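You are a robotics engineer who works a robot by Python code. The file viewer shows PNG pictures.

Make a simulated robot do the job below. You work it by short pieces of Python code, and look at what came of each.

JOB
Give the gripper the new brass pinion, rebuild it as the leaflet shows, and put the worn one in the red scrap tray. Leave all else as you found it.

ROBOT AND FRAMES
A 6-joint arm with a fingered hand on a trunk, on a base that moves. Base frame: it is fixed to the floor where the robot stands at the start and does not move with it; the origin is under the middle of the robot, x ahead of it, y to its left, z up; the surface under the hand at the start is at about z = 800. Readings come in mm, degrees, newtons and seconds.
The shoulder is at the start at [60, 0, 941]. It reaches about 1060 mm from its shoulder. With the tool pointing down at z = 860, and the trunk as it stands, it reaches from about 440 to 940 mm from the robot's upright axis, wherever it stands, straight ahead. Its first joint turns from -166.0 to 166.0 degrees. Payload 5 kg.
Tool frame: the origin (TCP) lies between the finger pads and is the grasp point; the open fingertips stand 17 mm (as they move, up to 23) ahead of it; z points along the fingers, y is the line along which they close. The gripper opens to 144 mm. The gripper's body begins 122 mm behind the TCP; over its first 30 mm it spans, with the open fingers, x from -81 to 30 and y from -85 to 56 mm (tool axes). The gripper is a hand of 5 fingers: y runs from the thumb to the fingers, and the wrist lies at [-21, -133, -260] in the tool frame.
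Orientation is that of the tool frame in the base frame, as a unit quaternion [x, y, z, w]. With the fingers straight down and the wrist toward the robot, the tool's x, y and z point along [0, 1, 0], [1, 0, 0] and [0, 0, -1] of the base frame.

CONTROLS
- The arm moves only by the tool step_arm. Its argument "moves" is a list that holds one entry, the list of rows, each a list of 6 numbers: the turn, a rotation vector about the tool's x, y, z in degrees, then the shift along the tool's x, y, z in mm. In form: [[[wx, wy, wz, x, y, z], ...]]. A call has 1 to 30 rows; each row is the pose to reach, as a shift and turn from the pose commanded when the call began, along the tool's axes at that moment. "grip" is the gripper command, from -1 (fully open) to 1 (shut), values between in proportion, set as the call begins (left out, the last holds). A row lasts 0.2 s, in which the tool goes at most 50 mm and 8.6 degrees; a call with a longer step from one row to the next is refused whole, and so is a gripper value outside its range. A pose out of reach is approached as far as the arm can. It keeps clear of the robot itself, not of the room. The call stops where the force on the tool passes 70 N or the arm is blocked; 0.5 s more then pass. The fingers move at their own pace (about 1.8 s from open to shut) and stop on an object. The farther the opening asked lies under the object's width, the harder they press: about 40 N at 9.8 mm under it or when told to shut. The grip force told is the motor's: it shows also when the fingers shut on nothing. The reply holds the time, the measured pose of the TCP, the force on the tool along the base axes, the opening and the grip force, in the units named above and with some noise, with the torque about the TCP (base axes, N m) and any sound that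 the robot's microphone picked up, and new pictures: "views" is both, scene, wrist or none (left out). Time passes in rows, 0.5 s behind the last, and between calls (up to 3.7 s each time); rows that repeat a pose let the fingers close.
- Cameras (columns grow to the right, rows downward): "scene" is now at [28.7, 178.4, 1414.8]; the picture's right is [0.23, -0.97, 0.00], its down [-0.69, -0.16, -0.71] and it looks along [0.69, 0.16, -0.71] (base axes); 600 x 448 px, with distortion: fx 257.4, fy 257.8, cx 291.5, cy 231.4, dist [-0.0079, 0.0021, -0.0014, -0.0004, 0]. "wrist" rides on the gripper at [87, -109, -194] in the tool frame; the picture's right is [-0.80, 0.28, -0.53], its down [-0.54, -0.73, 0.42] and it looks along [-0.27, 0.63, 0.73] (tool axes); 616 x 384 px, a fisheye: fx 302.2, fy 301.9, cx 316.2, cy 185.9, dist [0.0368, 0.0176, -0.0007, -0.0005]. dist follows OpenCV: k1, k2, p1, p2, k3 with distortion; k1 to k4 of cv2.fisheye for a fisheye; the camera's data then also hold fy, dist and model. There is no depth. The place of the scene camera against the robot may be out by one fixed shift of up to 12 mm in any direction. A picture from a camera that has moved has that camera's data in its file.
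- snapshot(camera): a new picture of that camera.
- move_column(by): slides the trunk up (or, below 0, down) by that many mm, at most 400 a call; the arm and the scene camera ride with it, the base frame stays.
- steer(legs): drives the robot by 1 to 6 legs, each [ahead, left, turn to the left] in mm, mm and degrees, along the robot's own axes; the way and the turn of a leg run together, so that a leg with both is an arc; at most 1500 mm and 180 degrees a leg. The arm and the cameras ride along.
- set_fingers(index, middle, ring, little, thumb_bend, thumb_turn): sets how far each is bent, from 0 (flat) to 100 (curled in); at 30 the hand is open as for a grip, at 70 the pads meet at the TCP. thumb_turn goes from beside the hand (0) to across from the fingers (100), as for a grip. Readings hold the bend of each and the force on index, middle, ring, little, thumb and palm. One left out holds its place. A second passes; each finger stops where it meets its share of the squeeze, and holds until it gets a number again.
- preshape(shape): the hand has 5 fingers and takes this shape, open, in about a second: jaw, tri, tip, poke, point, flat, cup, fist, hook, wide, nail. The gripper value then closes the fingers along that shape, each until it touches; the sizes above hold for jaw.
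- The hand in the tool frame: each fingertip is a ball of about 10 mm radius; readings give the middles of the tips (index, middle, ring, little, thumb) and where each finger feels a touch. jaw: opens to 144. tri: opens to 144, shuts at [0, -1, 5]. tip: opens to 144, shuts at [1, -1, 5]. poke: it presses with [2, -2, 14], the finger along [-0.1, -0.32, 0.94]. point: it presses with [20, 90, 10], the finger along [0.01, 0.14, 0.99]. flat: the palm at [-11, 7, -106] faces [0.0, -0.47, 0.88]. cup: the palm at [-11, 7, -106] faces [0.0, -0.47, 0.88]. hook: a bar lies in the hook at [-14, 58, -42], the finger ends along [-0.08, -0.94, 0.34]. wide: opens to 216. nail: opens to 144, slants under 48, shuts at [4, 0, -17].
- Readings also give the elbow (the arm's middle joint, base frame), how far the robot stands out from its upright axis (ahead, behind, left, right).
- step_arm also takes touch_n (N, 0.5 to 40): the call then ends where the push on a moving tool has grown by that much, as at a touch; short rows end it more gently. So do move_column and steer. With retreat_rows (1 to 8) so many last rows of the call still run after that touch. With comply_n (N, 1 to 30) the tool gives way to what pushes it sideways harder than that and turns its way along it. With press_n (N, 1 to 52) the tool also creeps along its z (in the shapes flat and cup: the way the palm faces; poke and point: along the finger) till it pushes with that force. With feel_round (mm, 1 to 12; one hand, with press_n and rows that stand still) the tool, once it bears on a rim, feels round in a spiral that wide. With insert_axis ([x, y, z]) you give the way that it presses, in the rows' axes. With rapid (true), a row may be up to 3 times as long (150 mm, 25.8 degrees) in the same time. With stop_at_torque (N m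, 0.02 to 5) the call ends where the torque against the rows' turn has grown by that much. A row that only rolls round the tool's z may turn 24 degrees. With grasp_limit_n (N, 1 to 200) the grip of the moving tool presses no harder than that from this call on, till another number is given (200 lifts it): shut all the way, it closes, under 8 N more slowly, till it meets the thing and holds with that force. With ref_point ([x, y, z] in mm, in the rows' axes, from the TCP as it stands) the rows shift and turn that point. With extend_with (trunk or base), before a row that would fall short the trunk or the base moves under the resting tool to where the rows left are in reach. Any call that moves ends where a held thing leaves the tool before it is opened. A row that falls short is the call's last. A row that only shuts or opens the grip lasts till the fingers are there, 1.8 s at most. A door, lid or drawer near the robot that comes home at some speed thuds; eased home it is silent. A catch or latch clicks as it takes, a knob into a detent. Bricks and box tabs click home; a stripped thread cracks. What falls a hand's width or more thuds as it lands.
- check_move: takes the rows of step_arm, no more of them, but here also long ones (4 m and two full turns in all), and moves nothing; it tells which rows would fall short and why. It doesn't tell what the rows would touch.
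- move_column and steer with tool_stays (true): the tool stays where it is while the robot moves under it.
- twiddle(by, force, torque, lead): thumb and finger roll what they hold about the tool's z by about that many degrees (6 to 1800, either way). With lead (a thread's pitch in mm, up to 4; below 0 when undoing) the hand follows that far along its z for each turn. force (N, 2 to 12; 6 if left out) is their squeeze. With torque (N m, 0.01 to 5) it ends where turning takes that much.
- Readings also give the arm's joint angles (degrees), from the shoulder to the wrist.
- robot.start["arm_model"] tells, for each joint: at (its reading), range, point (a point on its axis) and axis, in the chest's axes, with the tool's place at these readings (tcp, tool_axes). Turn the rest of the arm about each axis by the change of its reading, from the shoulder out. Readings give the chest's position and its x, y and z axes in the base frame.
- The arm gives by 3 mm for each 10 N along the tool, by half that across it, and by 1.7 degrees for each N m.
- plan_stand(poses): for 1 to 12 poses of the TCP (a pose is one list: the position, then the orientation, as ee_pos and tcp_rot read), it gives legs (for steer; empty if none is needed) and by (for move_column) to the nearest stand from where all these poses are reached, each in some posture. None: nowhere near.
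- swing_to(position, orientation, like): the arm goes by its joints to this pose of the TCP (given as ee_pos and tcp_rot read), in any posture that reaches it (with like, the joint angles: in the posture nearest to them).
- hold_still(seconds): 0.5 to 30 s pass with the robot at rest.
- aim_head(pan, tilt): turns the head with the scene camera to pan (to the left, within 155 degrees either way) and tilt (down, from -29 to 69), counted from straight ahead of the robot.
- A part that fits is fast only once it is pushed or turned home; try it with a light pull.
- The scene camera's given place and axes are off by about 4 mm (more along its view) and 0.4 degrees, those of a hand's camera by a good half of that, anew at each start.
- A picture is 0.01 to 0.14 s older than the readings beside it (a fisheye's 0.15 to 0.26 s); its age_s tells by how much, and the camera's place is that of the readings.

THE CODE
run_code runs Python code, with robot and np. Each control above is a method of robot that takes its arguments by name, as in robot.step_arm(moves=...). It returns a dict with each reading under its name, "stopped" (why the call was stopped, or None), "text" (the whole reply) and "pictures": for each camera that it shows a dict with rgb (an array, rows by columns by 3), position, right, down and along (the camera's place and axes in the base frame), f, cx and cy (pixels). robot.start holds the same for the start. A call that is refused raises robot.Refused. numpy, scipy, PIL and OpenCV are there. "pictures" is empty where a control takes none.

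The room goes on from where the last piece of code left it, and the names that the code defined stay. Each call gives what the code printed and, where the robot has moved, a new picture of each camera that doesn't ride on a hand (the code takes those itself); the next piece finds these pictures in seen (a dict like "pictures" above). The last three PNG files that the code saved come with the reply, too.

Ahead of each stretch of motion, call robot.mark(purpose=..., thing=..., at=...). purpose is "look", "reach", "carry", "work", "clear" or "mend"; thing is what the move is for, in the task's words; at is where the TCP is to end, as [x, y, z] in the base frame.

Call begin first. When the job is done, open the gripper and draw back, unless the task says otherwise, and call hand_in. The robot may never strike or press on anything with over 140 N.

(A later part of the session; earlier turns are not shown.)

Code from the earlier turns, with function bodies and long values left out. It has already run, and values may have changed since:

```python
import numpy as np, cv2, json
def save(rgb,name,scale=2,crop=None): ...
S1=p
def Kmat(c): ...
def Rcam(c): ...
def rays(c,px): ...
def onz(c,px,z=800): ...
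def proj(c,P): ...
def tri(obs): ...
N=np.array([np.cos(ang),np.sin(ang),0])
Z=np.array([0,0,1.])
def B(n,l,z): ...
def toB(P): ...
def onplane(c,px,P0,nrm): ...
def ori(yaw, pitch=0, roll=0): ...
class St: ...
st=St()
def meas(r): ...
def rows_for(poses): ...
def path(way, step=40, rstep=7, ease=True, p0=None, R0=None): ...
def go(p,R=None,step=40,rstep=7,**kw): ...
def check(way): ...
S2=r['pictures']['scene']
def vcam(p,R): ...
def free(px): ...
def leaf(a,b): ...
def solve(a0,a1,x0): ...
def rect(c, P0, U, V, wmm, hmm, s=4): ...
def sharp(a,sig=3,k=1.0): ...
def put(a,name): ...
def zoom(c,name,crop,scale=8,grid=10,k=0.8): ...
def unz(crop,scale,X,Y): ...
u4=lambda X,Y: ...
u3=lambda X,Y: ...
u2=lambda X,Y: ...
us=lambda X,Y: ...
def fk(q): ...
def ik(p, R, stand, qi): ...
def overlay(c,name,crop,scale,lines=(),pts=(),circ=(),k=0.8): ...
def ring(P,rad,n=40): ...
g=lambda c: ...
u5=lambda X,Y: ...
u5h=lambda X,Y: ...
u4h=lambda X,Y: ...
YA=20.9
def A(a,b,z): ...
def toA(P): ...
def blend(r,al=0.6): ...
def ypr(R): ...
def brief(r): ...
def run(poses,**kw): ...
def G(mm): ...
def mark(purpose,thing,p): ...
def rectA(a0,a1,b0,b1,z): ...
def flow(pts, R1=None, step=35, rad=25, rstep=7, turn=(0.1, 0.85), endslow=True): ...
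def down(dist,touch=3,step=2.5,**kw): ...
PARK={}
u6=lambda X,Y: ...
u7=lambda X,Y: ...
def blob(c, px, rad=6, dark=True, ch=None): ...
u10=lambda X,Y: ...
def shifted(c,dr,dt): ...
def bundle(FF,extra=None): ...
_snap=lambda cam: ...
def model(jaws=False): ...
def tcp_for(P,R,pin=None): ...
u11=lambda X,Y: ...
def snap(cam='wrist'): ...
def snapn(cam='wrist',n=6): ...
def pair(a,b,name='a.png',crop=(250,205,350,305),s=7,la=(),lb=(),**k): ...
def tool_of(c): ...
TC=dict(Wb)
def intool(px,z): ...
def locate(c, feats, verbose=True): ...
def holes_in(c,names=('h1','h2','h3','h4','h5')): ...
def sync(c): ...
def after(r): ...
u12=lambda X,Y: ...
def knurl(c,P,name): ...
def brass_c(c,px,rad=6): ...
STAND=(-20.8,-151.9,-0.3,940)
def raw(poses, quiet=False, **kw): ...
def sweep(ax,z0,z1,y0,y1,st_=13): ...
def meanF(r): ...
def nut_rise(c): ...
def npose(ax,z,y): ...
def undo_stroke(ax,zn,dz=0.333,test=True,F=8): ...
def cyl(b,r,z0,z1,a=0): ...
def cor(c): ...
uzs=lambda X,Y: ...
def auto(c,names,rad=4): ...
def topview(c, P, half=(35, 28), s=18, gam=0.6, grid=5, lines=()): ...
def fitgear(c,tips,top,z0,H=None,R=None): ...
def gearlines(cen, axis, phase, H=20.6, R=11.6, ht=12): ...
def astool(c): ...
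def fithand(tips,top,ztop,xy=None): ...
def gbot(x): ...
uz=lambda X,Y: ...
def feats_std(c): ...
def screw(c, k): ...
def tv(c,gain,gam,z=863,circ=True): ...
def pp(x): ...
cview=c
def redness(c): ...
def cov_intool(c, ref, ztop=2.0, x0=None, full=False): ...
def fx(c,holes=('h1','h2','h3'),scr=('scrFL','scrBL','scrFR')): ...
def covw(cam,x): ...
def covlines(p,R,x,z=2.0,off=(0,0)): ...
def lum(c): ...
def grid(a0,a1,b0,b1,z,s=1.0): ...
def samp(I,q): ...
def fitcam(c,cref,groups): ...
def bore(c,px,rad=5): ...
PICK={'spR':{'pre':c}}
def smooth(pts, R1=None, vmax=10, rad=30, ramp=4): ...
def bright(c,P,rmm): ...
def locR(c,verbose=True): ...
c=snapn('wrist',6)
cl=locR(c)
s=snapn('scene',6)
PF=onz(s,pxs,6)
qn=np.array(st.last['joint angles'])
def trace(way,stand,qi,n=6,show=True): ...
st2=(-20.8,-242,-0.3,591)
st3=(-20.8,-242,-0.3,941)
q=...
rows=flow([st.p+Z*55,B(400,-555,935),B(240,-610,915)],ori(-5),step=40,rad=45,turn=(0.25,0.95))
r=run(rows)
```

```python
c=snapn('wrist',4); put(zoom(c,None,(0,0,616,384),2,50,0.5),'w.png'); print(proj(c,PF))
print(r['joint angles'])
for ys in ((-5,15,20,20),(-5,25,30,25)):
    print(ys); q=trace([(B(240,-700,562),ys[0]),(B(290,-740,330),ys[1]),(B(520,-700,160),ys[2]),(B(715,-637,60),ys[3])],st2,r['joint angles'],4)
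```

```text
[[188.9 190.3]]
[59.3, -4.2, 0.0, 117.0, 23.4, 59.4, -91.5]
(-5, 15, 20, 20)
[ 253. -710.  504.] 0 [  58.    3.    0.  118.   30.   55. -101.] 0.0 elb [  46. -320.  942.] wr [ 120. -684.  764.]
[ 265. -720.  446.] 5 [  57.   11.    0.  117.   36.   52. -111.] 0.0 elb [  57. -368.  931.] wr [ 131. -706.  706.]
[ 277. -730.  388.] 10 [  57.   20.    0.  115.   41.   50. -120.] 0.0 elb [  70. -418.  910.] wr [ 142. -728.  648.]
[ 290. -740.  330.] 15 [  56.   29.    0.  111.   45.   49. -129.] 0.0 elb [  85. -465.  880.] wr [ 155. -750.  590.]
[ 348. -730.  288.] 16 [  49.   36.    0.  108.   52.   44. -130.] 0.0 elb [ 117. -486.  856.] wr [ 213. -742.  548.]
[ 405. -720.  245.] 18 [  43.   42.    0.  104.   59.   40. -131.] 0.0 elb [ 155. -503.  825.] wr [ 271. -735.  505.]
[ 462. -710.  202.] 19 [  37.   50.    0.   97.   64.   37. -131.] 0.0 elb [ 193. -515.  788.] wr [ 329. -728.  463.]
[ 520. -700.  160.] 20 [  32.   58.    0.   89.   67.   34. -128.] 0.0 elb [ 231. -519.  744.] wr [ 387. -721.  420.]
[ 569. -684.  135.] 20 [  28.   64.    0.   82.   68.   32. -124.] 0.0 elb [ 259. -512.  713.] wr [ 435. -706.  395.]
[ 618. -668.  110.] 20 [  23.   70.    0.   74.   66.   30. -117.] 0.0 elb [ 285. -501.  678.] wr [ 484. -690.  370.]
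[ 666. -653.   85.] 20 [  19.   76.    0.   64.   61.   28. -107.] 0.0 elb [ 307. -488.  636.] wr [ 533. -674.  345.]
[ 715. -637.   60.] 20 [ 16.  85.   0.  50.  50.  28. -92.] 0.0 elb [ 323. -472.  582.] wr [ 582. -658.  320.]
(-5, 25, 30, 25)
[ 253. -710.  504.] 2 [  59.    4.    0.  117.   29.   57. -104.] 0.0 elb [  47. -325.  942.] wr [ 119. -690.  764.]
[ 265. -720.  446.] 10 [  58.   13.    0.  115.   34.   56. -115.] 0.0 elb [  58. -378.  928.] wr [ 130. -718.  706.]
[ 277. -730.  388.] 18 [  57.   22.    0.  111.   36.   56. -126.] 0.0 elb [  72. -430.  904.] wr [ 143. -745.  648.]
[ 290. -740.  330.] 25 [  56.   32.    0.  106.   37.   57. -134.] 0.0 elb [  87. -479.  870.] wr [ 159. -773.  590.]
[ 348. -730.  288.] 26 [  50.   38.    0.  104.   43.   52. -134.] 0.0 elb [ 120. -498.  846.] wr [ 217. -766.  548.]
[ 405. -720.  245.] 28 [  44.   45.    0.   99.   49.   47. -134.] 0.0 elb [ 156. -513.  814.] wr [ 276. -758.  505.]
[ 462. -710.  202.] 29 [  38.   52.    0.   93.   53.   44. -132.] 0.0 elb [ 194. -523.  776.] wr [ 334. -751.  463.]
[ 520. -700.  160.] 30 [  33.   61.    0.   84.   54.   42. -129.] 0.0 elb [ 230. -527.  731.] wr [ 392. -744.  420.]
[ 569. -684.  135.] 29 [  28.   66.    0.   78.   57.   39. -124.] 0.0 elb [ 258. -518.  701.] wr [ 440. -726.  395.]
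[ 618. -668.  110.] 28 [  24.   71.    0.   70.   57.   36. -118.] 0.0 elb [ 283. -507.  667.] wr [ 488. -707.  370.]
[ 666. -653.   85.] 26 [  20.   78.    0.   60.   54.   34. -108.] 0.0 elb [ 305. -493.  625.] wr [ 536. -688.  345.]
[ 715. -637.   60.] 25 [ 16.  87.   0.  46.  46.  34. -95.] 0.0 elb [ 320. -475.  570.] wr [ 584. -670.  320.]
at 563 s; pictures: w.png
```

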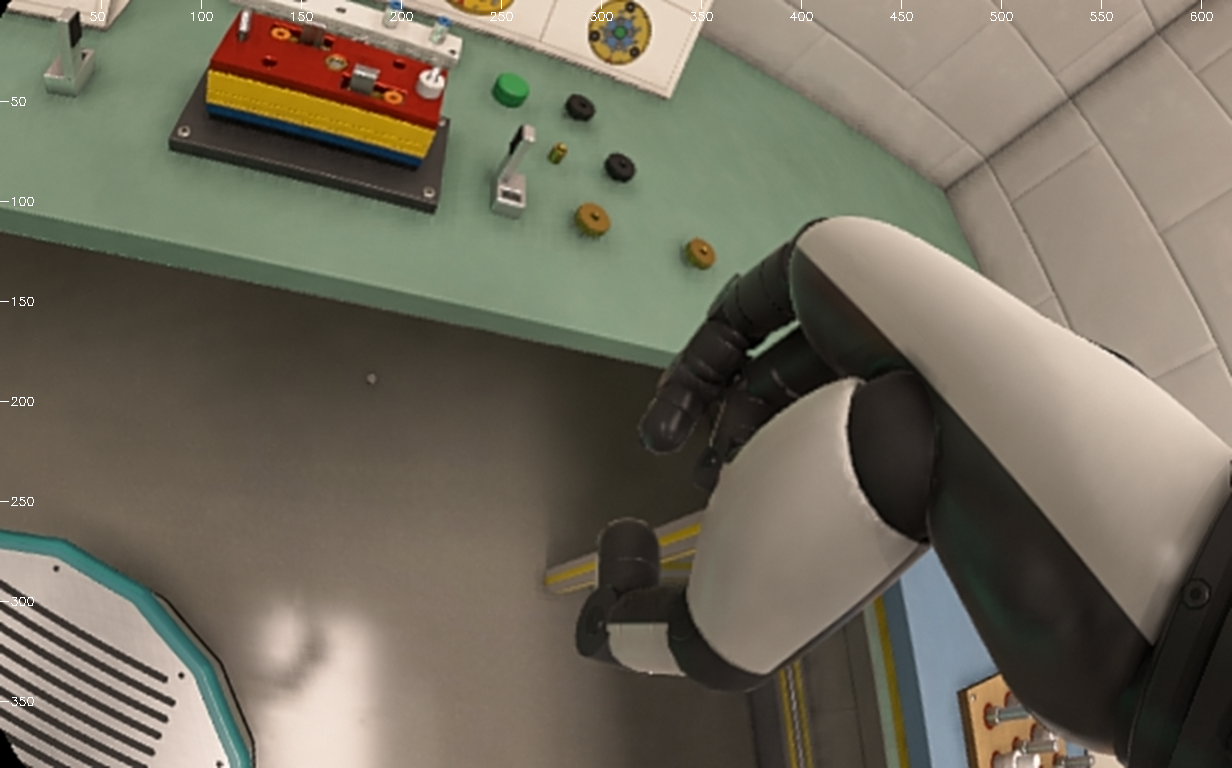

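```python
print('blue edge',toB(onz(c,(452,300),800)),toB(onz(c,(470,380),800)),'green edge',toB(onz(c,(300,167),800)),'foot',toB(onz(c,(273,290),0)))
im=np.asarray(c['rgb'],float).mean(2); sub=im[183:196,180:193]; w=np.clip(sub-np.median(sub)-6,0,None); yy,xx=np.mgrid[183:196,180:193]; pxw=np.array([(w*xx).sum()/w.sum(),(w*yy).sum()/w.sum()]); PFw=onz(c,pxw,6); print(pxw,toB(PFw))
r=after(robot.steer(legs=[[31.2,-84.4,0]])); print(toB(r['ee_pos']),r['robot x, y, heading'])
if not r['stopped']:
    r=after(robot.move_column(by=-350)); print(toB(r['ee_pos']),r['chest position'],r['trunk travel left (down, up)'],r['joint angles'])
```

```text
blue edge [ 195.9 -962.1  800. ] [  48.3 -979.4  800. ] green edge [ 390.5 -671.2  800. ] foot [ 347.6 -998.6    0. ]
[185.5 188.8] [ 719.4 -622.8    6. ]
t 564.8 A [-263.7 -239.4  912.9] ypr [-5.19, -0.08, -0.08] F [-0.1, -0.8, -0.3] T [0.01, -0.05, 0.01] open 32.9 gf 0.0 ff [0.0, 0.1, 0.0, 0.0, 0.1, 0.0] tips [  2.6  27.5 -16.1] [  3.5 -27.7 -17.4] stopped None
[ 237.9 -699.5  912.9] [63.7, -234.0, -0.3]
t 569.4 A [-264.  -237.2  564.8] ypr [-5.19, -0.08, -0.08] F [0.5, 0.1, -0.8] T [0.02, 0.02, -0.01] open 32.9 gf 0.0 ff [0.1, 0.0, 0.0, 0.1, 0.0, 0.0] tips [  2.6  27.5 -16.1] [  3.5 -27.7 -17.4] stopped None
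[ 237.5 -697.4  564.8] [61.9, -232.7, 589.4] [0.0, 590.0] [59.3, -4.3, 0.0, 117.0, 23.3, 59.5, -91.5]
at 569 s; pictures: scene
```

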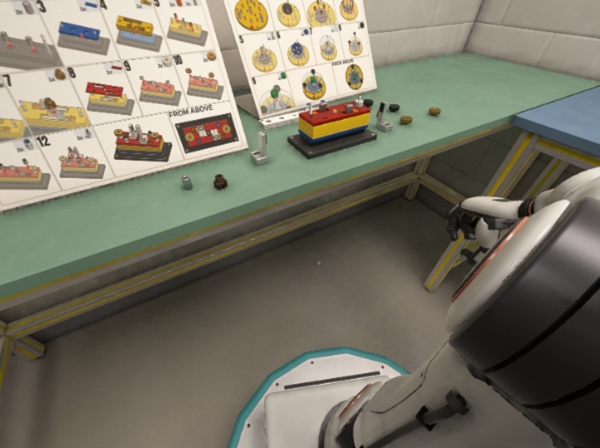

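```python
s=snapn('scene',8); put(zoom(s,None,(200,130,480,320),5,20,0.6),'s.png')
im=np.asarray(s['rgb'],float).mean(2); sub=im[257:270,313:326]; w=np.clip(sub-np.median(sub)-6,0,None); yy,xx=np.mgrid[257:270,313:326]; pxs=np.array([(w*xx).sum()/w.sum(),(w*yy).sum()/w.sum()]); print(pxs,toB(onz(s,pxs,6)))
f1=onz(s,(409,198),0); f2=onz(s,(430,289),0); print('rear foot',toB(f1),'front foot',toB(f2), 'left rear',toB(onz(s,(40,355),0)))
for px in ((300,224),(300,232),(150,287),(400,183)):
    print(px,[toB(onplane(s,px,B(n_,0,0),N)).round(0).tolist() for n_ in (toB(f1)[0],)], [toB(onplane(s,px,B(420,0,0),N)).round(0).tolist()])
for px in ((300,190),(300,198),(300,205)): print(px,toB(onplane(s,px,B(390,0,0),N)).round(0),toB(onplane(s,px,B(450,0,0),N)).round(0))
c=snapn('wrist',4); put(zoom(c,None,(0,0,616,384),2,50,0.5),'w.png'); print(proj(c,PFw))
```

```text
[318.5 262.9] [ 718.5 -632.6    6. ]
rear foot [  896.  -1468.3     0. ] front foot [  334.2 -1020.3     0. ] left rear [856.7 586.1   0. ]
(300, 224) [[896.0, -620.0, 141.0]] [[420.0, -334.0, 665.0]]
(300, 232) [[896.0, -621.0, 82.0]] [[420.0, -335.0, 639.0]]
(150, 287) [[896.0, 132.0, 101.0]] [[420.0, -9.0, 648.0]]
(400, 183) [[896.0, -1318.0, 169.0]] [[420.0, -636.0, 677.0]]
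(300, 190) [ 390. -314.  784.] [ 450. -350.  734.]
(300, 198) [ 390. -314.  766.] [ 450. -350.  712.]
(300, 205) [ 390. -315.  749.] [ 450. -351.  692.]
[[179.3 133.2]]
at 569 s; pictures: s.png, w.png
```

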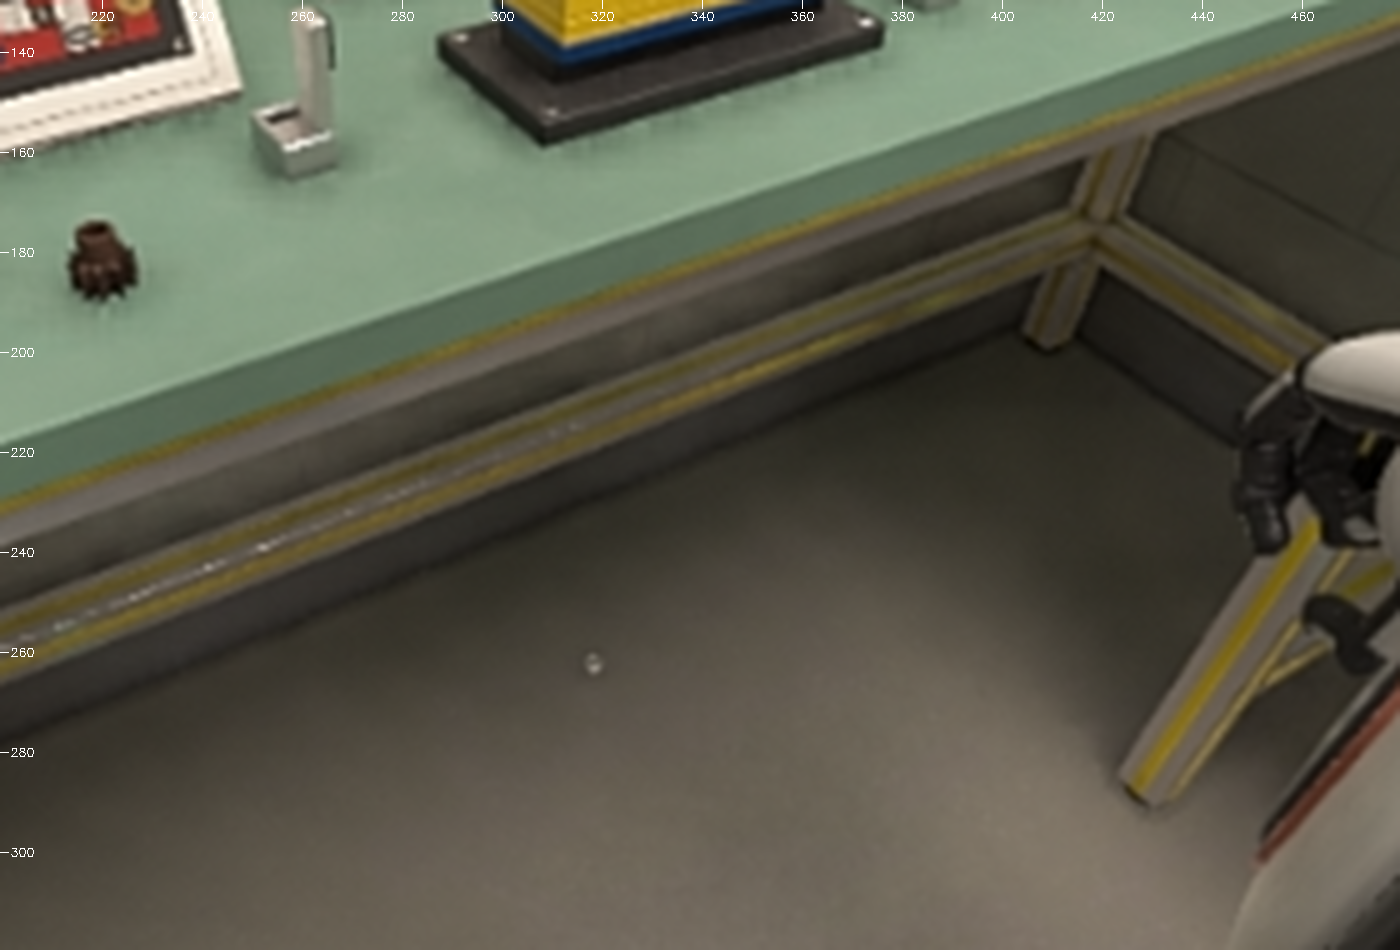

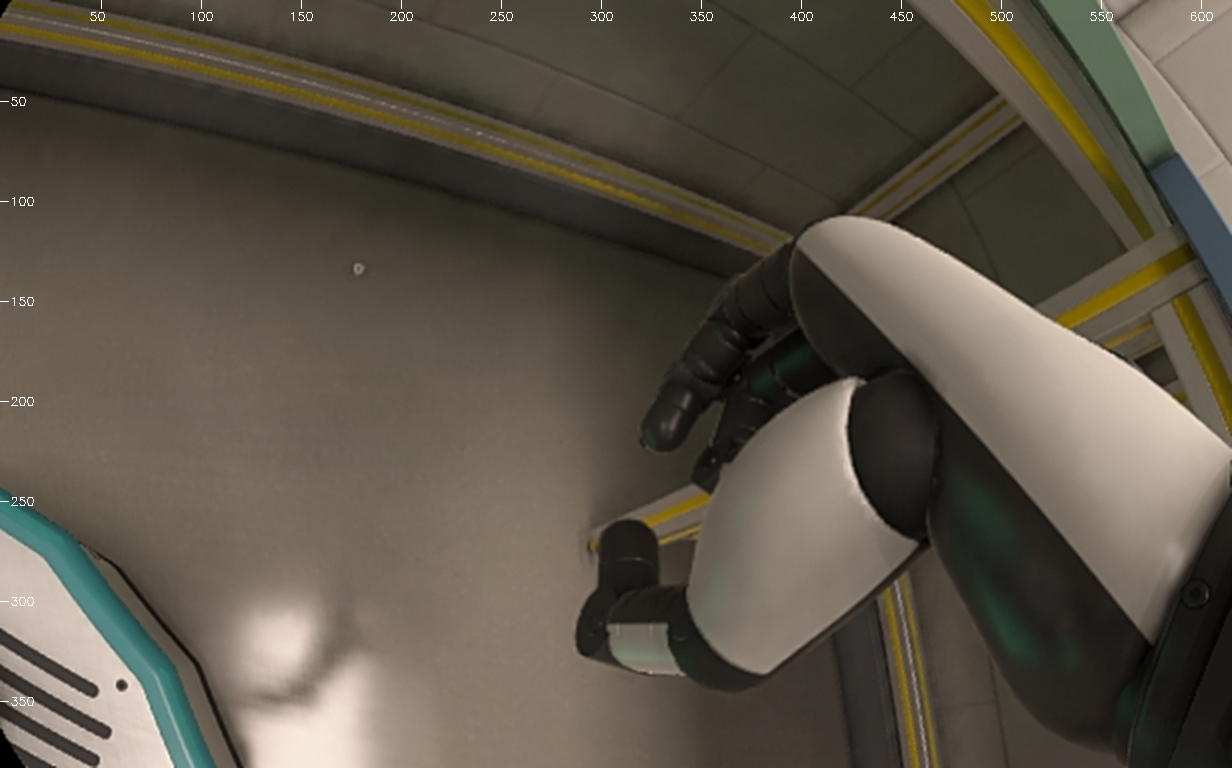

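```python
cp=toB(r['chest position']); xy=toB(np.r_[r['robot x, y, heading'][:2],0]); print(cp,xy)
st2=(xy[0],xy[1],-0.3,590)
def boxd(P):
    d1=np.hypot(np.clip(379-P[:,0],0,None),np.clip(770-P[:,2],0,None)*(P[:,2]<770)+np.clip(P[:,2]-802,0,None)); d2=np.hypot(np.clip(395-P[:,0],0,None),np.clip(720-P[:,2],0,None)+np.clip(P[:,2]-802,0,None)); return np.minimum(d1,d2)
def clearance(pts):
    sh,el,wr=pts[1],pts[3],pts[5]; ax=np.cross(el-sh,[0,0,1.]); ax/=np.linalg.norm(ax); u=(el-sh)/np.linalg.norm(el-sh); v=np.cross(ax,u); t=np.linspace(0,2*np.pi,36)
    cyl_=np.vstack([el+s_*90*ax+70*(np.outer(np.cos(t),u)+np.outer(np.sin(t),v)) for s_ in (-1,0,1)])
    seg=el+np.outer(np.linspace(0.15,1,12),wr-el)
    return round(boxd(cyl_).min()),round(boxd(seg).min()-75)
def trace_rows(rows,stand,qi,every=1):
    for i,(p,R) in enumerate(rows):
        qi,e,pts=ik(p,R,stand,qi)
        if i%every==0 or i==len(rows)-1: print(toB(p).round(0),qi.round(0),round(e,1),'elb',pts[3].round(0),clearance(pts))
    return qi
px=blob(dict(c,rgb=255-np.asarray(c['rgb'])),(179,134),4)[0]; PFw=onz(c,px,6); print(px,toB(PFw))
RG=ori(22)
rows=flow([B(300,-750,260),B(480,-730,75),B(716,-630,55)],RG,step=42,rad=110,turn=(0.02,0.35)); print(len(rows))
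q=trace_rows(rows,st2,r['joint angles'],2); check(rows)
```

```text
[ -21.4 -239.8  589.4] [ -20.1 -241.8    0. ]
[178.8 134. ] [ 716.2 -621.8    6. ]
22
[ 240. -700.  551.] [ 59.  -4.   0. 118.  25.  57. -92.] 0.0 elb [  38. -279.  946.] (260, 194)
[ 254. -711.  484.] [  58.    5.    0.  119.   32.   54. -105.] 0.0 elb [  49. -333.  939.] (247, 185)
[ 270. -725.  406.] [  57.   17.    0.  116.   39.   52. -119.] 0.0 elb [  65. -402.  917.] (225, 188)
[ 289. -738.  327.] [  56.   30.    0.  110.   42.   52. -131.] 0.0 elb [  85. -469.  877.] (196, 186)
[ 321. -744.  253.] [  53.   41.    0.  104.   48.   49. -137.] 0.0 elb [ 112. -516.  829.] (162, 170)
[ 370. -742.  188.] [  48.   51.    0.   98.   56.   44. -140.] 0.0 elb [ 147. -542.  781.] (123, 146)
[ 428. -735.  131.] [  42.   60.    0.   90.   63.   40. -139.] 0.0 elb [ 187. -553.  731.] (84, 120)
[ 495. -719.   89.] [  36.   68.    0.   82.   67.   37. -136.] 0.0 elb [ 228. -547.  685.] (57, 95)
[ 568. -692.   68.] [  28.   74.    0.   73.   68.   33. -127.] 0.0 elb [ 267. -527.  652.] (34, 80)
[ 643. -661.   61.] [  21.   79.    0.   64.   63.   30. -114.] 0.0 elb [ 300. -499.  622.] (36, 81)
[ 705. -635.   56.] [ 16.  84.   0.  52.  53.  29. -98.] 0.0 elb [ 322. -475.  586.] (66, 103)
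[ 716. -630.   55.] [ 15.  86.   0.  49.  50.  30. -94.] 0.0 elb [ 325. -471.  577.] (74, 110)
every row is in reach
fingertips at the last pose, as now bent (base frame): [[912.0, -334.0, 70.0], [887.0, -360.0, 121.0], [892.0, -383.0, 133.0], [896.0, -399.0, 142.0], [861.0, -355.0, 71.0]]
at 569 s; pictures: scene
```

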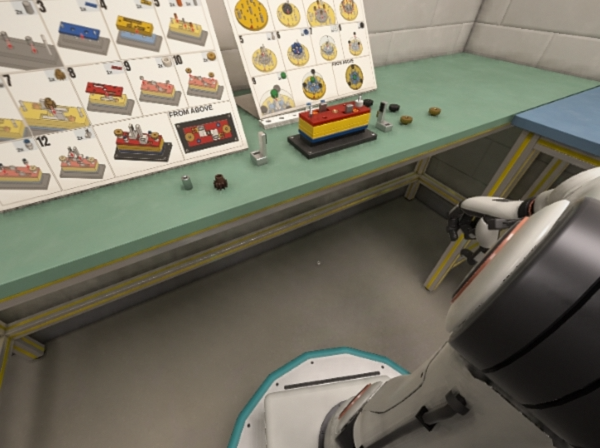

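```python
rows=flow([B(310,-775,250),B(480,-780,50),B(670,-715,42),B(718,-627,42)],RG,step=40,rad=100,turn=(0.02,0.35)); print(len(rows))
q=trace_rows(rows,st2,r['joint angles'],2)
ok=all(min(clearance(ik(p,R,st2,q)[2]))>40 for p,R in rows[8:]); print(ok)
if ok:
    r=run(rows,grip=G(28),grasp_limit_n=200); print(toB(r['ee_pos']),r['joint angles'],toB(r['elbow']))
    c=snapn('wrist',8); put(zoom(c,None,(0,0,616,384),2,50,0.5),'w.png'); put(zoom(c,None,(250,215,330,295),12,10),'a.png')
```

```text
24
[ 241. -701.  552.] [ 59.  -4.   0. 118.  25.  58. -92.] 0.0 elb [  38. -280.  946.] (260, 194)
[ 255. -716.  488.] [  58.    5.    0.  118.   32.   54. -103.] 0.0 elb [  50. -334.  939.] (247, 183)
[ 272. -735.  413.] [  57.   17.    0.  114.   38.   52. -117.] 0.0 elb [  66. -403.  916.] (224, 184)
[ 290. -753.  338.] [  56.   30.    0.  108.   42.   52. -128.] 0.0 elb [  84. -469.  877.] (197, 184)
[ 316. -768.  265.] [  54.   42.    0.  100.   43.   51. -135.] 0.0 elb [ 107. -521.  825.] (167, 175)
[ 356. -776.  198.] [  50.   53.    0.   93.   50.   47. -136.] 0.0 elb [ 136. -552.  774.] (135, 158)
[ 406. -778.  137.] [  46.   63.    0.   84.   54.   44. -135.] 0.0 elb [ 169. -568.  718.] (104, 140)
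[ 464. -775.   82.] [  41.   73.    0.   73.   56.   41. -131.] 0.0 elb [ 204. -570.  659.] (87, 129)
[ 534. -760.   52.] [  35.   80.    0.   62.   55.   39. -122.] 0.0 elb [ 239. -555.  612.] (78, 127)
[ 608. -734.   45.] [  28.   85.    0.   52.   51.   37. -110.] 0.0 elb [ 271. -530.  579.] (85, 129)
[ 673. -689.   43.] [ 22.  89.   0.  45.  48.  35. -99.] 0.0 elb [ 300. -500.  559.] (96, 133)
[ 712. -637.   42.] [ 16.  88.   0.  46.  49.  30. -94.] 0.0 elb [ 321. -474.  561.] (91, 126)
[ 718. -627.   42.] [ 15.  88.   0.  47.  50.  30. -94.] 0.0 elb [ 325. -469.  563.] (88, 123)
True
t 574.6 A [ 214.2 -175.6   39.9] ypr [22.02, -0.13, 0.19] F [0.1, 0.2, 0.2] T [-0.01, 0.02, 0.04] open 26.6 gf 0.0 ff [0.0, 0.0, 0.0, 0.0, 0.0, 0.0] tips [  2.6  23.6 -15.8] [  2.2 -25.3 -18.2] stopped None
[ 714.7 -628.2   39.9] [15.3, 88.3, 0.0, 46.3, 49.6, 30.0, -93.8] [ 320.9 -468.8  558.4]
at 575 s; pictures: scene, w.png, a.png
```

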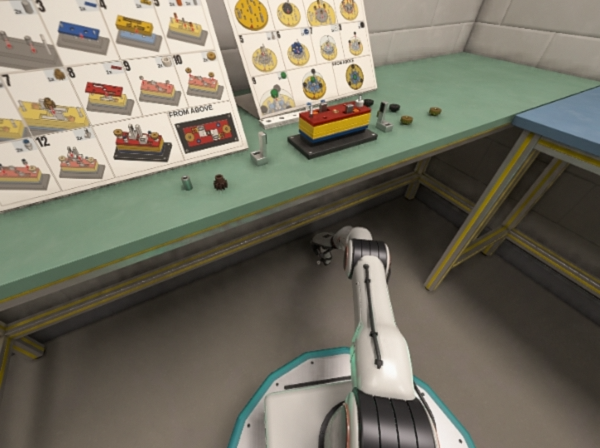

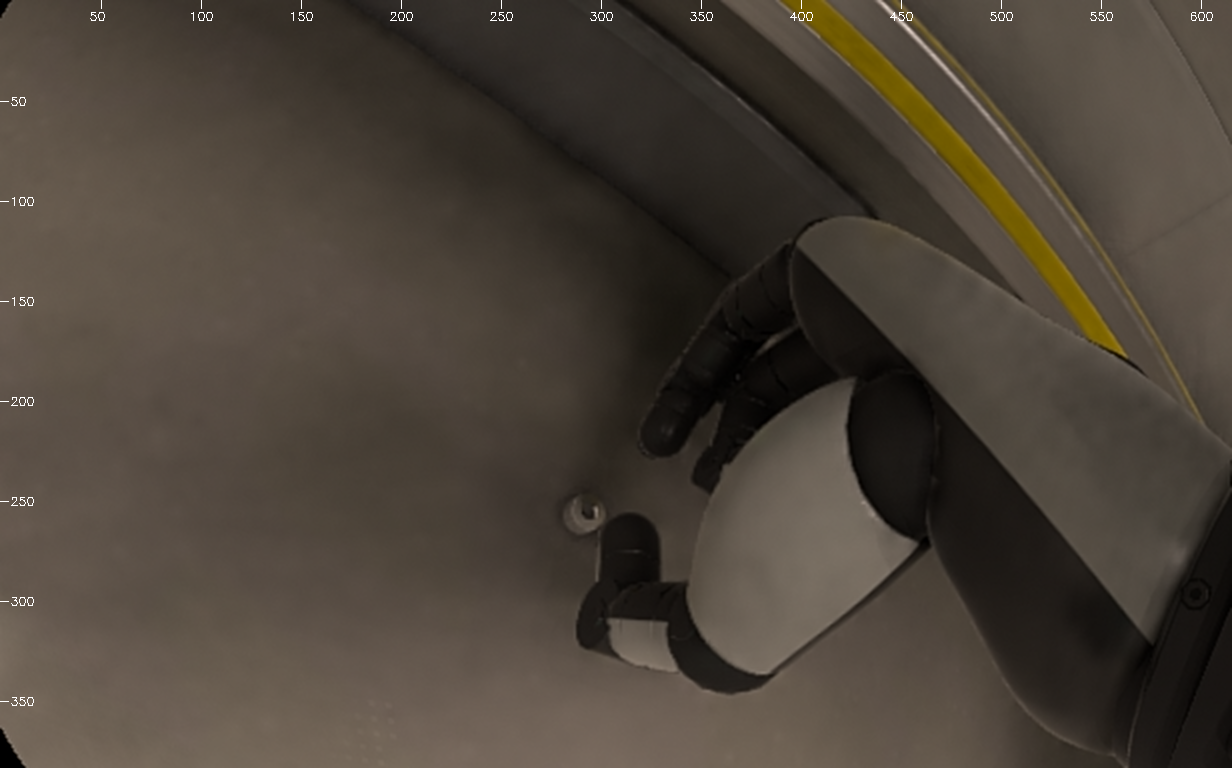

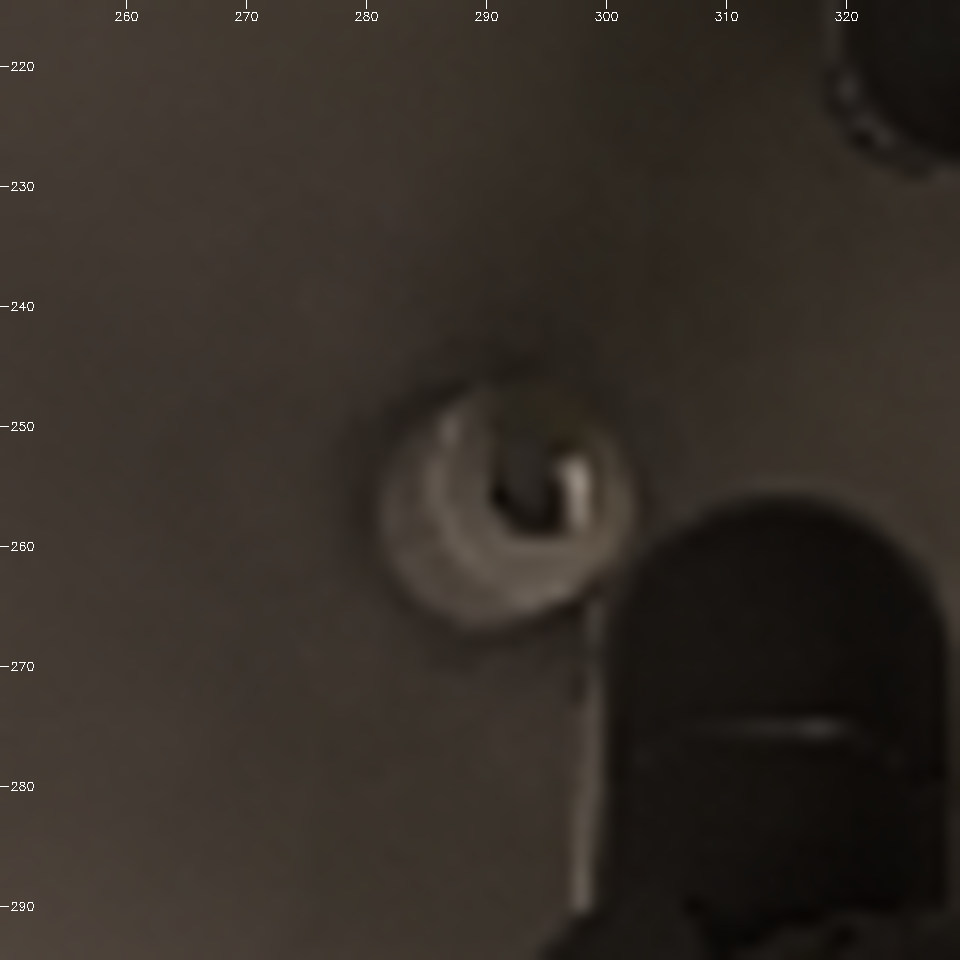

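```python
cf1=c; P=onz(c,(293.7,255.6),9.7); p_,R_=tool_of(c); print(toB(P),R_.T@(P-p_))
sync(c); tg=P-RG@np.array([1.5,-2.2,0])
r=run([(np.r_[tg[:2],z],RG) for z in (34,25,17,12,10)])
c=snapn('wrist',8); cf2=c; p_,R_=tool_of(c); print(toB(p_),proj(c,P))
c2=dict(c,rgb=np.clip(np.asarray(c['rgb'])*2.0,0,255))
put(overlay(c2,None,(280,215,345,285),13,[ring(P,8),ring(P,3.4),ring(P-Z*9.5,8)]),'a.png')
```

```text
[ 714.5 -624.1    9.7] [ 3.1  0.6 29.8]
t 576.1 A [ 221.3 -171.1   10.9] ypr [22.02, -0.03, -0.16] F [-0.3, -0.4, 0.2] T [-0.04, -0.04, 0.02] open 26.6 gf 0.0 ff [0.0, 0.1, 0.0, 0.0, 0.0, 0.0] tips [  2.6  23.6 -15.8] [  2.2 -25.3 -18.2] stopped None
[ 721.5 -624.7   11. ] [[310.4 256.3]]
at 576 s; pictures: scene, a.png
```

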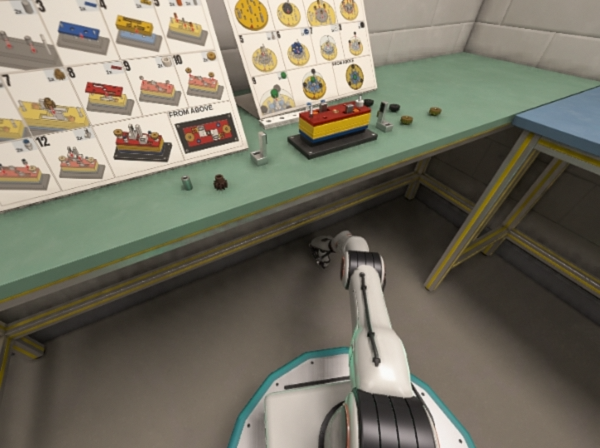

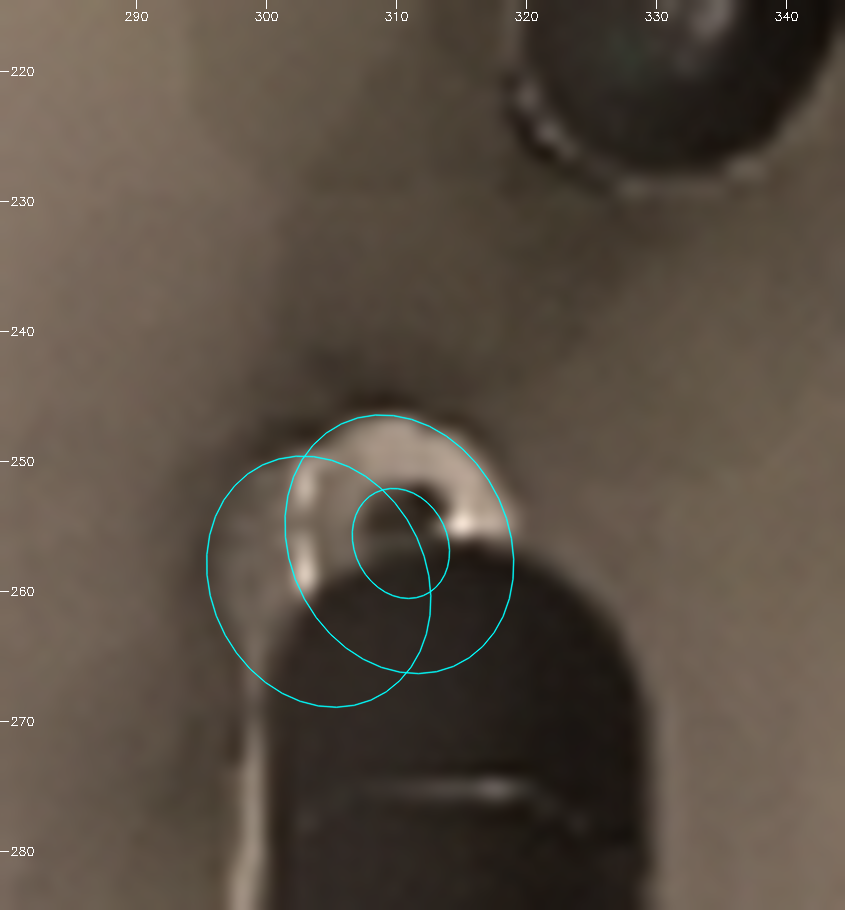

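```python
P=onz(c,(310.7,255.9),9.7); q_=R_.T@(P-p_); print(q_)
st.p=p_.copy(); d=R_@np.array([q_[0]-1.5,q_[1]+2.2,0]); p0=st.p+d
r=raw([(np.r_[p0[:2],z],st.R) for z in (9.5,7,4,1,-1.5,-3,-4.5,-6,-7.5,-9)],touch_n=1.8)
c=snapn('wrist',8); cf3=c; p_,R_=tool_of(c); print(toB(p_),toB(r['ee_pos']),proj(c,P))
def br(c,k=2.0): return dict(c,rgb=np.clip(np.asarray(c['rgb'])*k,0,255))
put(np.hstack([overlay(br(c),None,(290,215,345,275),13,[ring(P,8),ring(P,3.4),ring(P-Z*9.5,8)]),zoom(PICK['spL']['pre'],None,(290,215,345,275),13)]),'a.png')
```

```text
[ 0.7 -6.6  1.2]
t 578.4 A [ 217.3 -173.5   -6.4] ypr [22.02, -0.13, -0.22] F [1.2, 0.3, 0.9] T [0.03, -0.03, -0.02] open 26.7 gf 0.2 ff [1.1, 0.0, 0.0, 0.0, 0.1, 0.0] tips [  2.6  23.6 -15.8] [  2.2 -25.3 -18.2] stopped stopped in row 9: the force on the tool changed by as much as was asked; the commanded pose now lies on the row's line, as far along as the tool got
    ['touch: [[7.7, 19.0, -4.7], -, -, -, -]', "stopped in row 9: the force on the tool changed by as much as was asked; the commanded pose now lies on the row's line, as far along as the tool got"]
[ 718.8 -627.9   -5.4] [ 717.7 -626.1   -6.4] [[320.2 245.2]]
at 578 s; pictures: scene, a.png
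```

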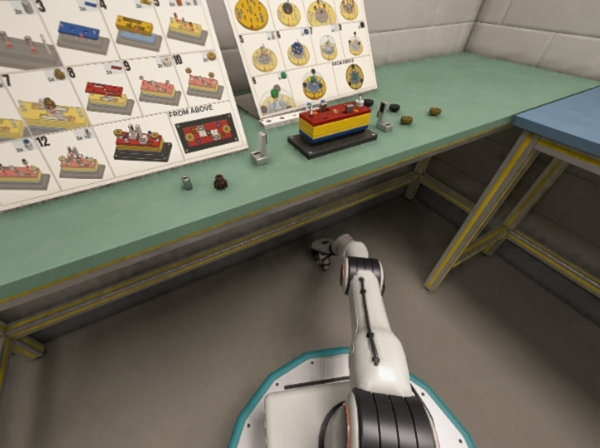

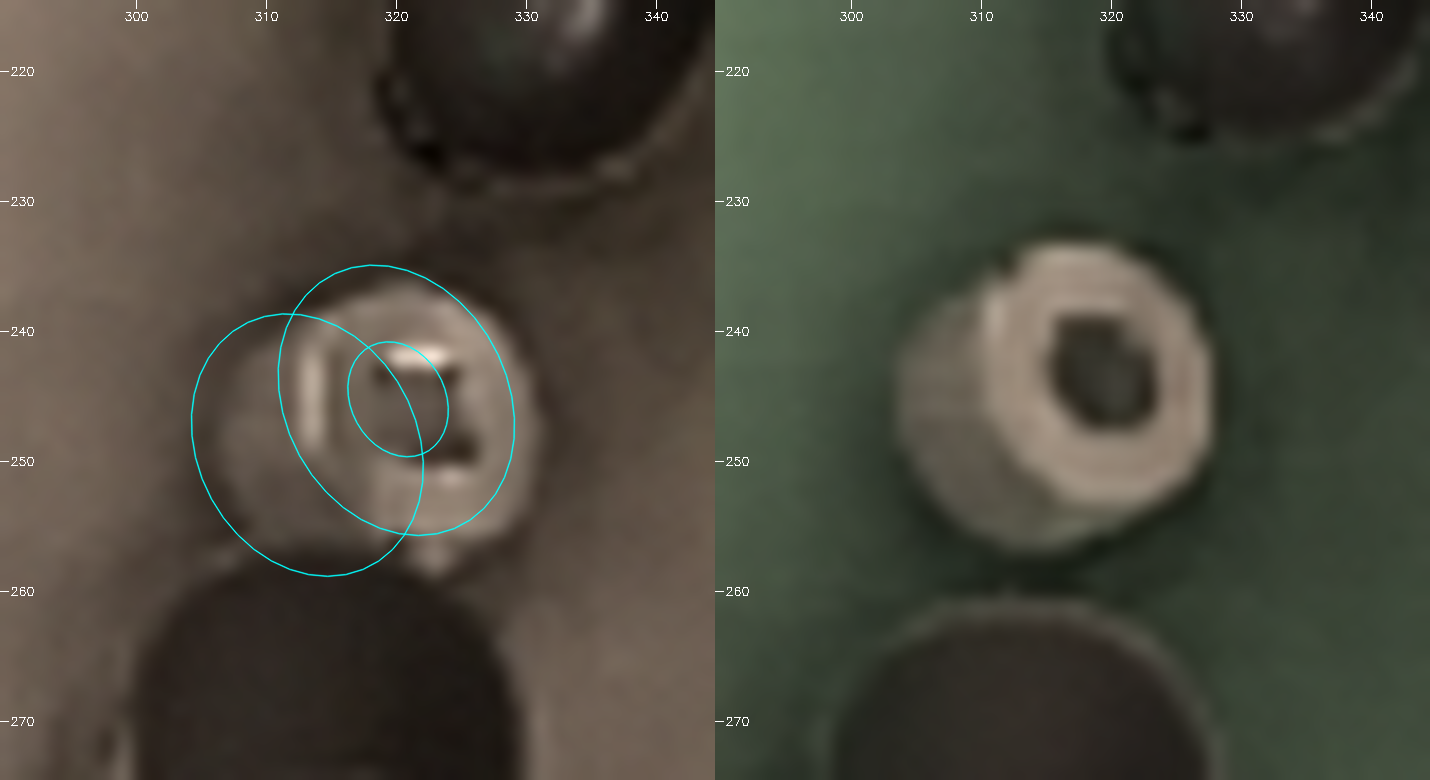

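```python
print(intool((322.0,246.4),-14.6))
p=st.p+Z*5.0+st.R@np.array([0,-0.9,0])
r=raw([(st.p*0.5+p*0.5,st.R),(p,st.R)])
c=snapn('wrist',8); cf4=c; p_,R_=tool_of(c); print(toB(p_),toB(r['ee_pos']))
def spl(x,y,z,rb=3.4):
    t=np.linspace(0,2*np.pi,40); cir=lambda r_,zz:np.c_[x+r_*np.cos(t),y+r_*np.sin(t),zz+0*t]
    return [cir(8,z),cir(rb,z),cir(8,z+9.5)]
def tv(c,k=1.0): return dict(TC,rgb=np.clip(np.asarray(c['rgb'])*k,0,255))
put(np.hstack([overlay(tv(c,2),None,(290,215,345,275),13,spl(1.4,-2.8,-10)),overlay(tv(PICK['spL']['img4']),None,(290,215,345,275),13,spl(1.4,-2.8,-10))]),'a.png')
```

```text
[  1.7  -3.4 -14.6]
t 579.2 A [ 214.5 -172.6    0.1] ypr [22.02, -0.19, -0.13] F [-0.5, -0.4, -0.1] T [-0.02, -0.02, 0.0] open 26.7 gf 0.1 ff [0.0, 0.0, 0.0, 0.0, 0.1, 0.1] tips [  2.6  23.6 -15.8] [  2.2 -25.3 -18.2] stopped None
[ 716.7 -626.4   -0.9] [ 715.  -625.2    0.1]
at 579 s; pictures: scene, a.png
```

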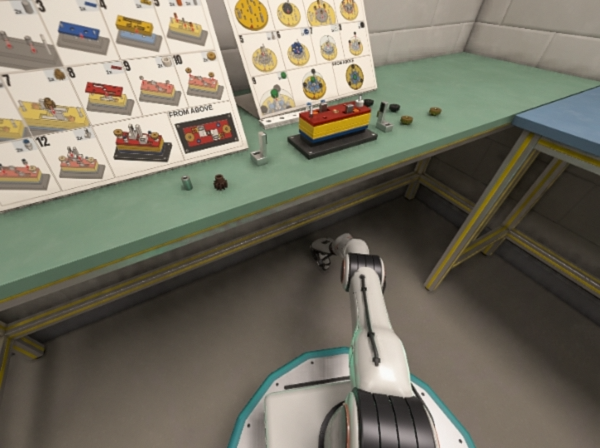

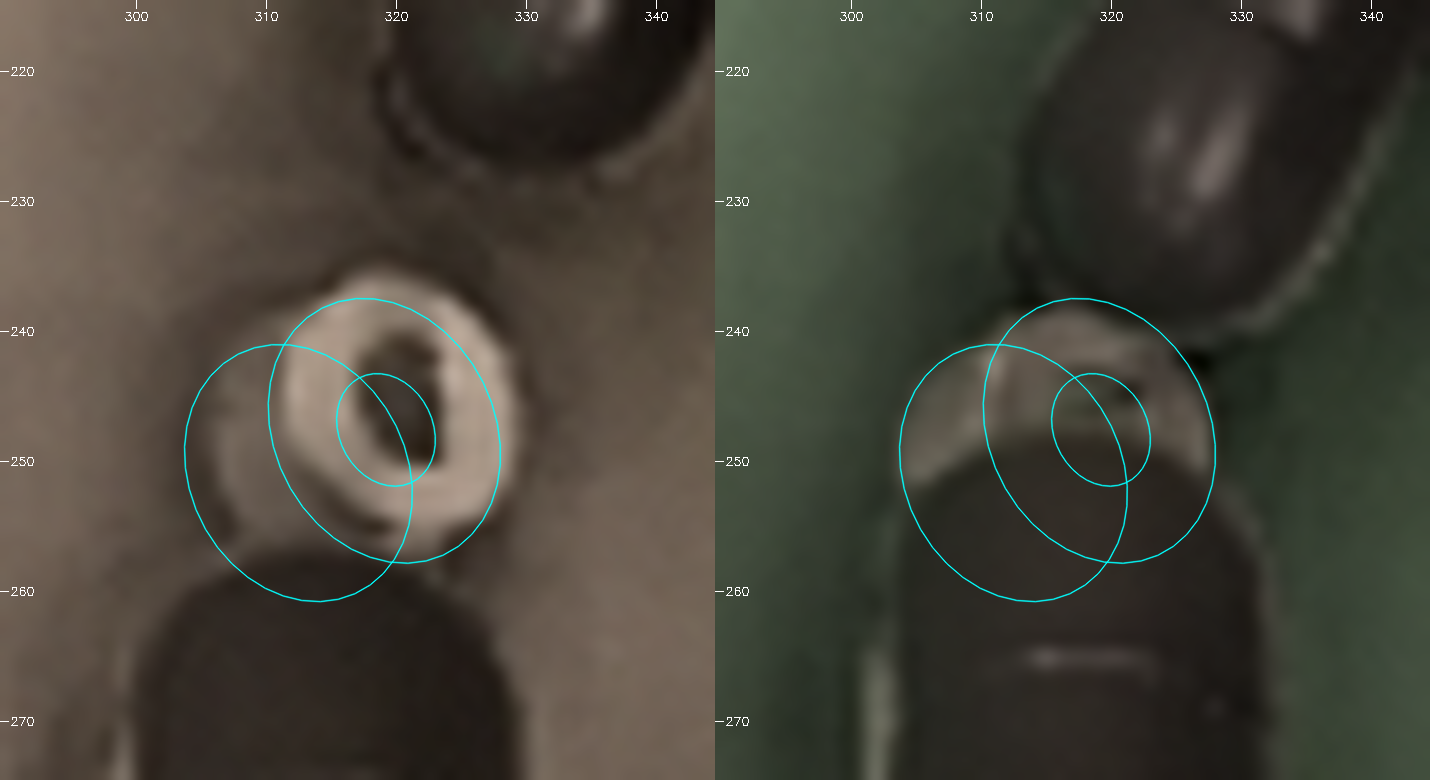

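```python
r=raw([(st.p,st.R)]*8,grip=1,grasp_limit_n=3)
c=snapn('wrist',6); cf5=c
put(np.hstack([overlay(tv(c,2),None,(290,215,345,275),13,spl(1.4,-2.8,-10)),overlay(tv(PICK['spL']['img4']),None,(290,215,345,275),13,spl(1.4,-2.8,-10))]),'a.png')
```

```text
t 582.0 A [ 214.5 -172.4    0.3] ypr [22.02, -0.19, -0.13] F [-0.9, 0.7, 1.0] T [0.04, -0.02, -0.03] open 6.5 gf 3.6 ff [4.3, 0.0, 0.1, 0.0, 4.4, 0.1] tips [  5.2  12.5 -14.8] [  3.6 -18.3 -17.3] stopped None
    ['mean force: [0.02, 0.07, 0.31]', 'touch: [[1.5, 6.5, -6.5], -, -, -, [1.6, -9.4, -7.2]]']
at 582 s; pictures: scene, a.png
```

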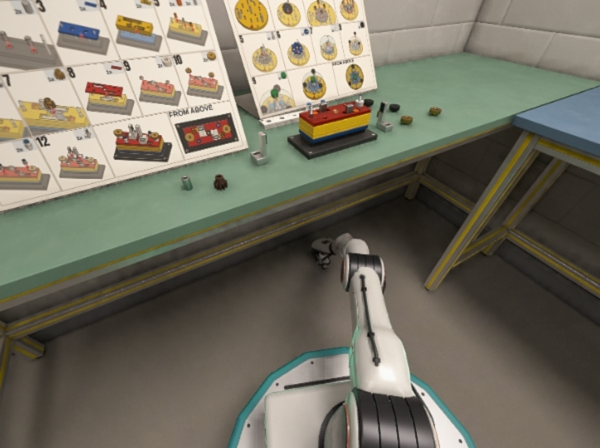

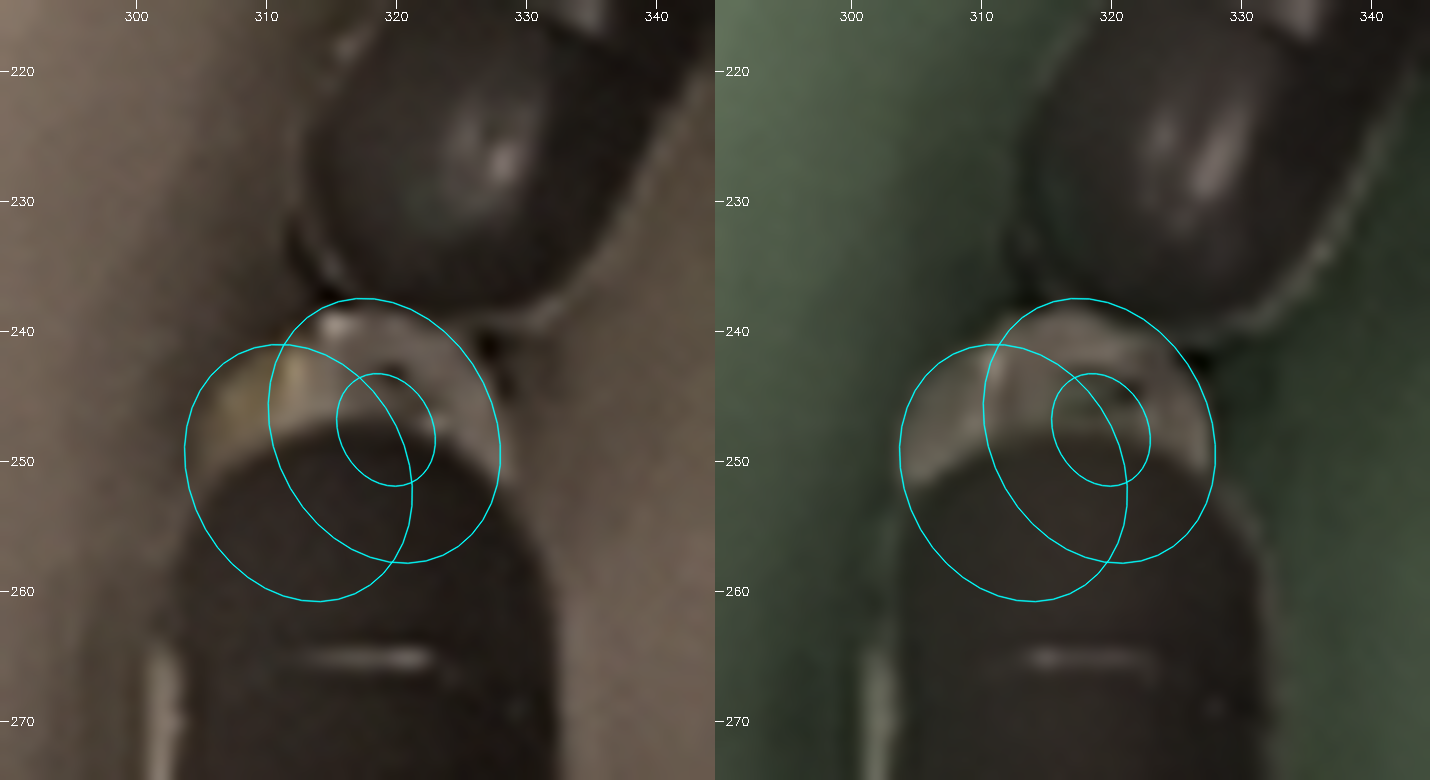

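```python
st.p=(tool_of(c)[0]+np.array(r['ee_pos']))/2
mark('mend','white spacer',A(2.5,58.5,863))
rows=smooth([st.p+Z*14,B(665,-710,20),B(490,-775,25),B(440,-778,50)],RG,vmax=15,rad=60,ramp=5); print(len(rows))
q=trace_rows(rows,st2,r['joint angles'],5)
r=run(rows); print(toB(r['ee_pos']))
c=snapn('wrist',6); cf6=c
put(np.hstack([overlay(tv(c,1.5),None,(290,215,345,275),13,spl(1.4,-2.8,-10)),overlay(tv(cf5,2),None,(290,215,345,275),13,spl(1.4,-2.8,-10))]),'a.png')
```

```text
28
[ 716. -626.    2.] [ 15.  95.   0.  39.  50.  30. -94.] 0.0 elb [ 320. -466.  520.] (131, 166)
[ 692. -665.   17.] [ 19.  93.   0.  40.  48.  33. -96.] 0.0 elb [ 307. -485.  531.] (122, 158)
[ 640. -716.   20.] [  25.   92.    0.   43.   48.   37. -104.] 0.0 elb [ 283. -515.  541.] (116, 156)
[ 572. -745.   23.] [  31.   86.    0.   54.   55.   38. -117.] 0.0 elb [ 257. -542.  573.] (97, 145)
[ 502. -768.   28.] [  38.   82.    0.   62.   57.   40. -127.] 0.0 elb [ 225. -565.  599.] (97, 149)
[ 447. -778.   47.] [  42.   77.    0.   70.   58.   42. -134.] 0.0 elb [ 197. -578.  632.] (103, 151)
[ 440. -778.   50.] [  43.   76.    0.   72.   58.   42. -135.] 0.0 elb [ 194. -579.  636.] (104, 152)
t 587.9 A [ -61.8 -322.4   50.3] ypr [22.02, 0.0, 0.0] F [-0.4, -0.3, 0.2] T [0.01, -0.02, 0.0] open 6.5 gf 3.0 ff [3.9, 0.1, 0.0, 0.0, 4.0, 0.1] tips [  5.2  12.5 -14.8] [  3.6 -18.3 -17.3] stopped None
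    ['touch: [[0.8, 5.7, -7.0], -, -, -, [1.2, -10.1, -6.8]]']
[ 441.  -779.3   50.3]
at 588 s; pictures: scene, a.png
```

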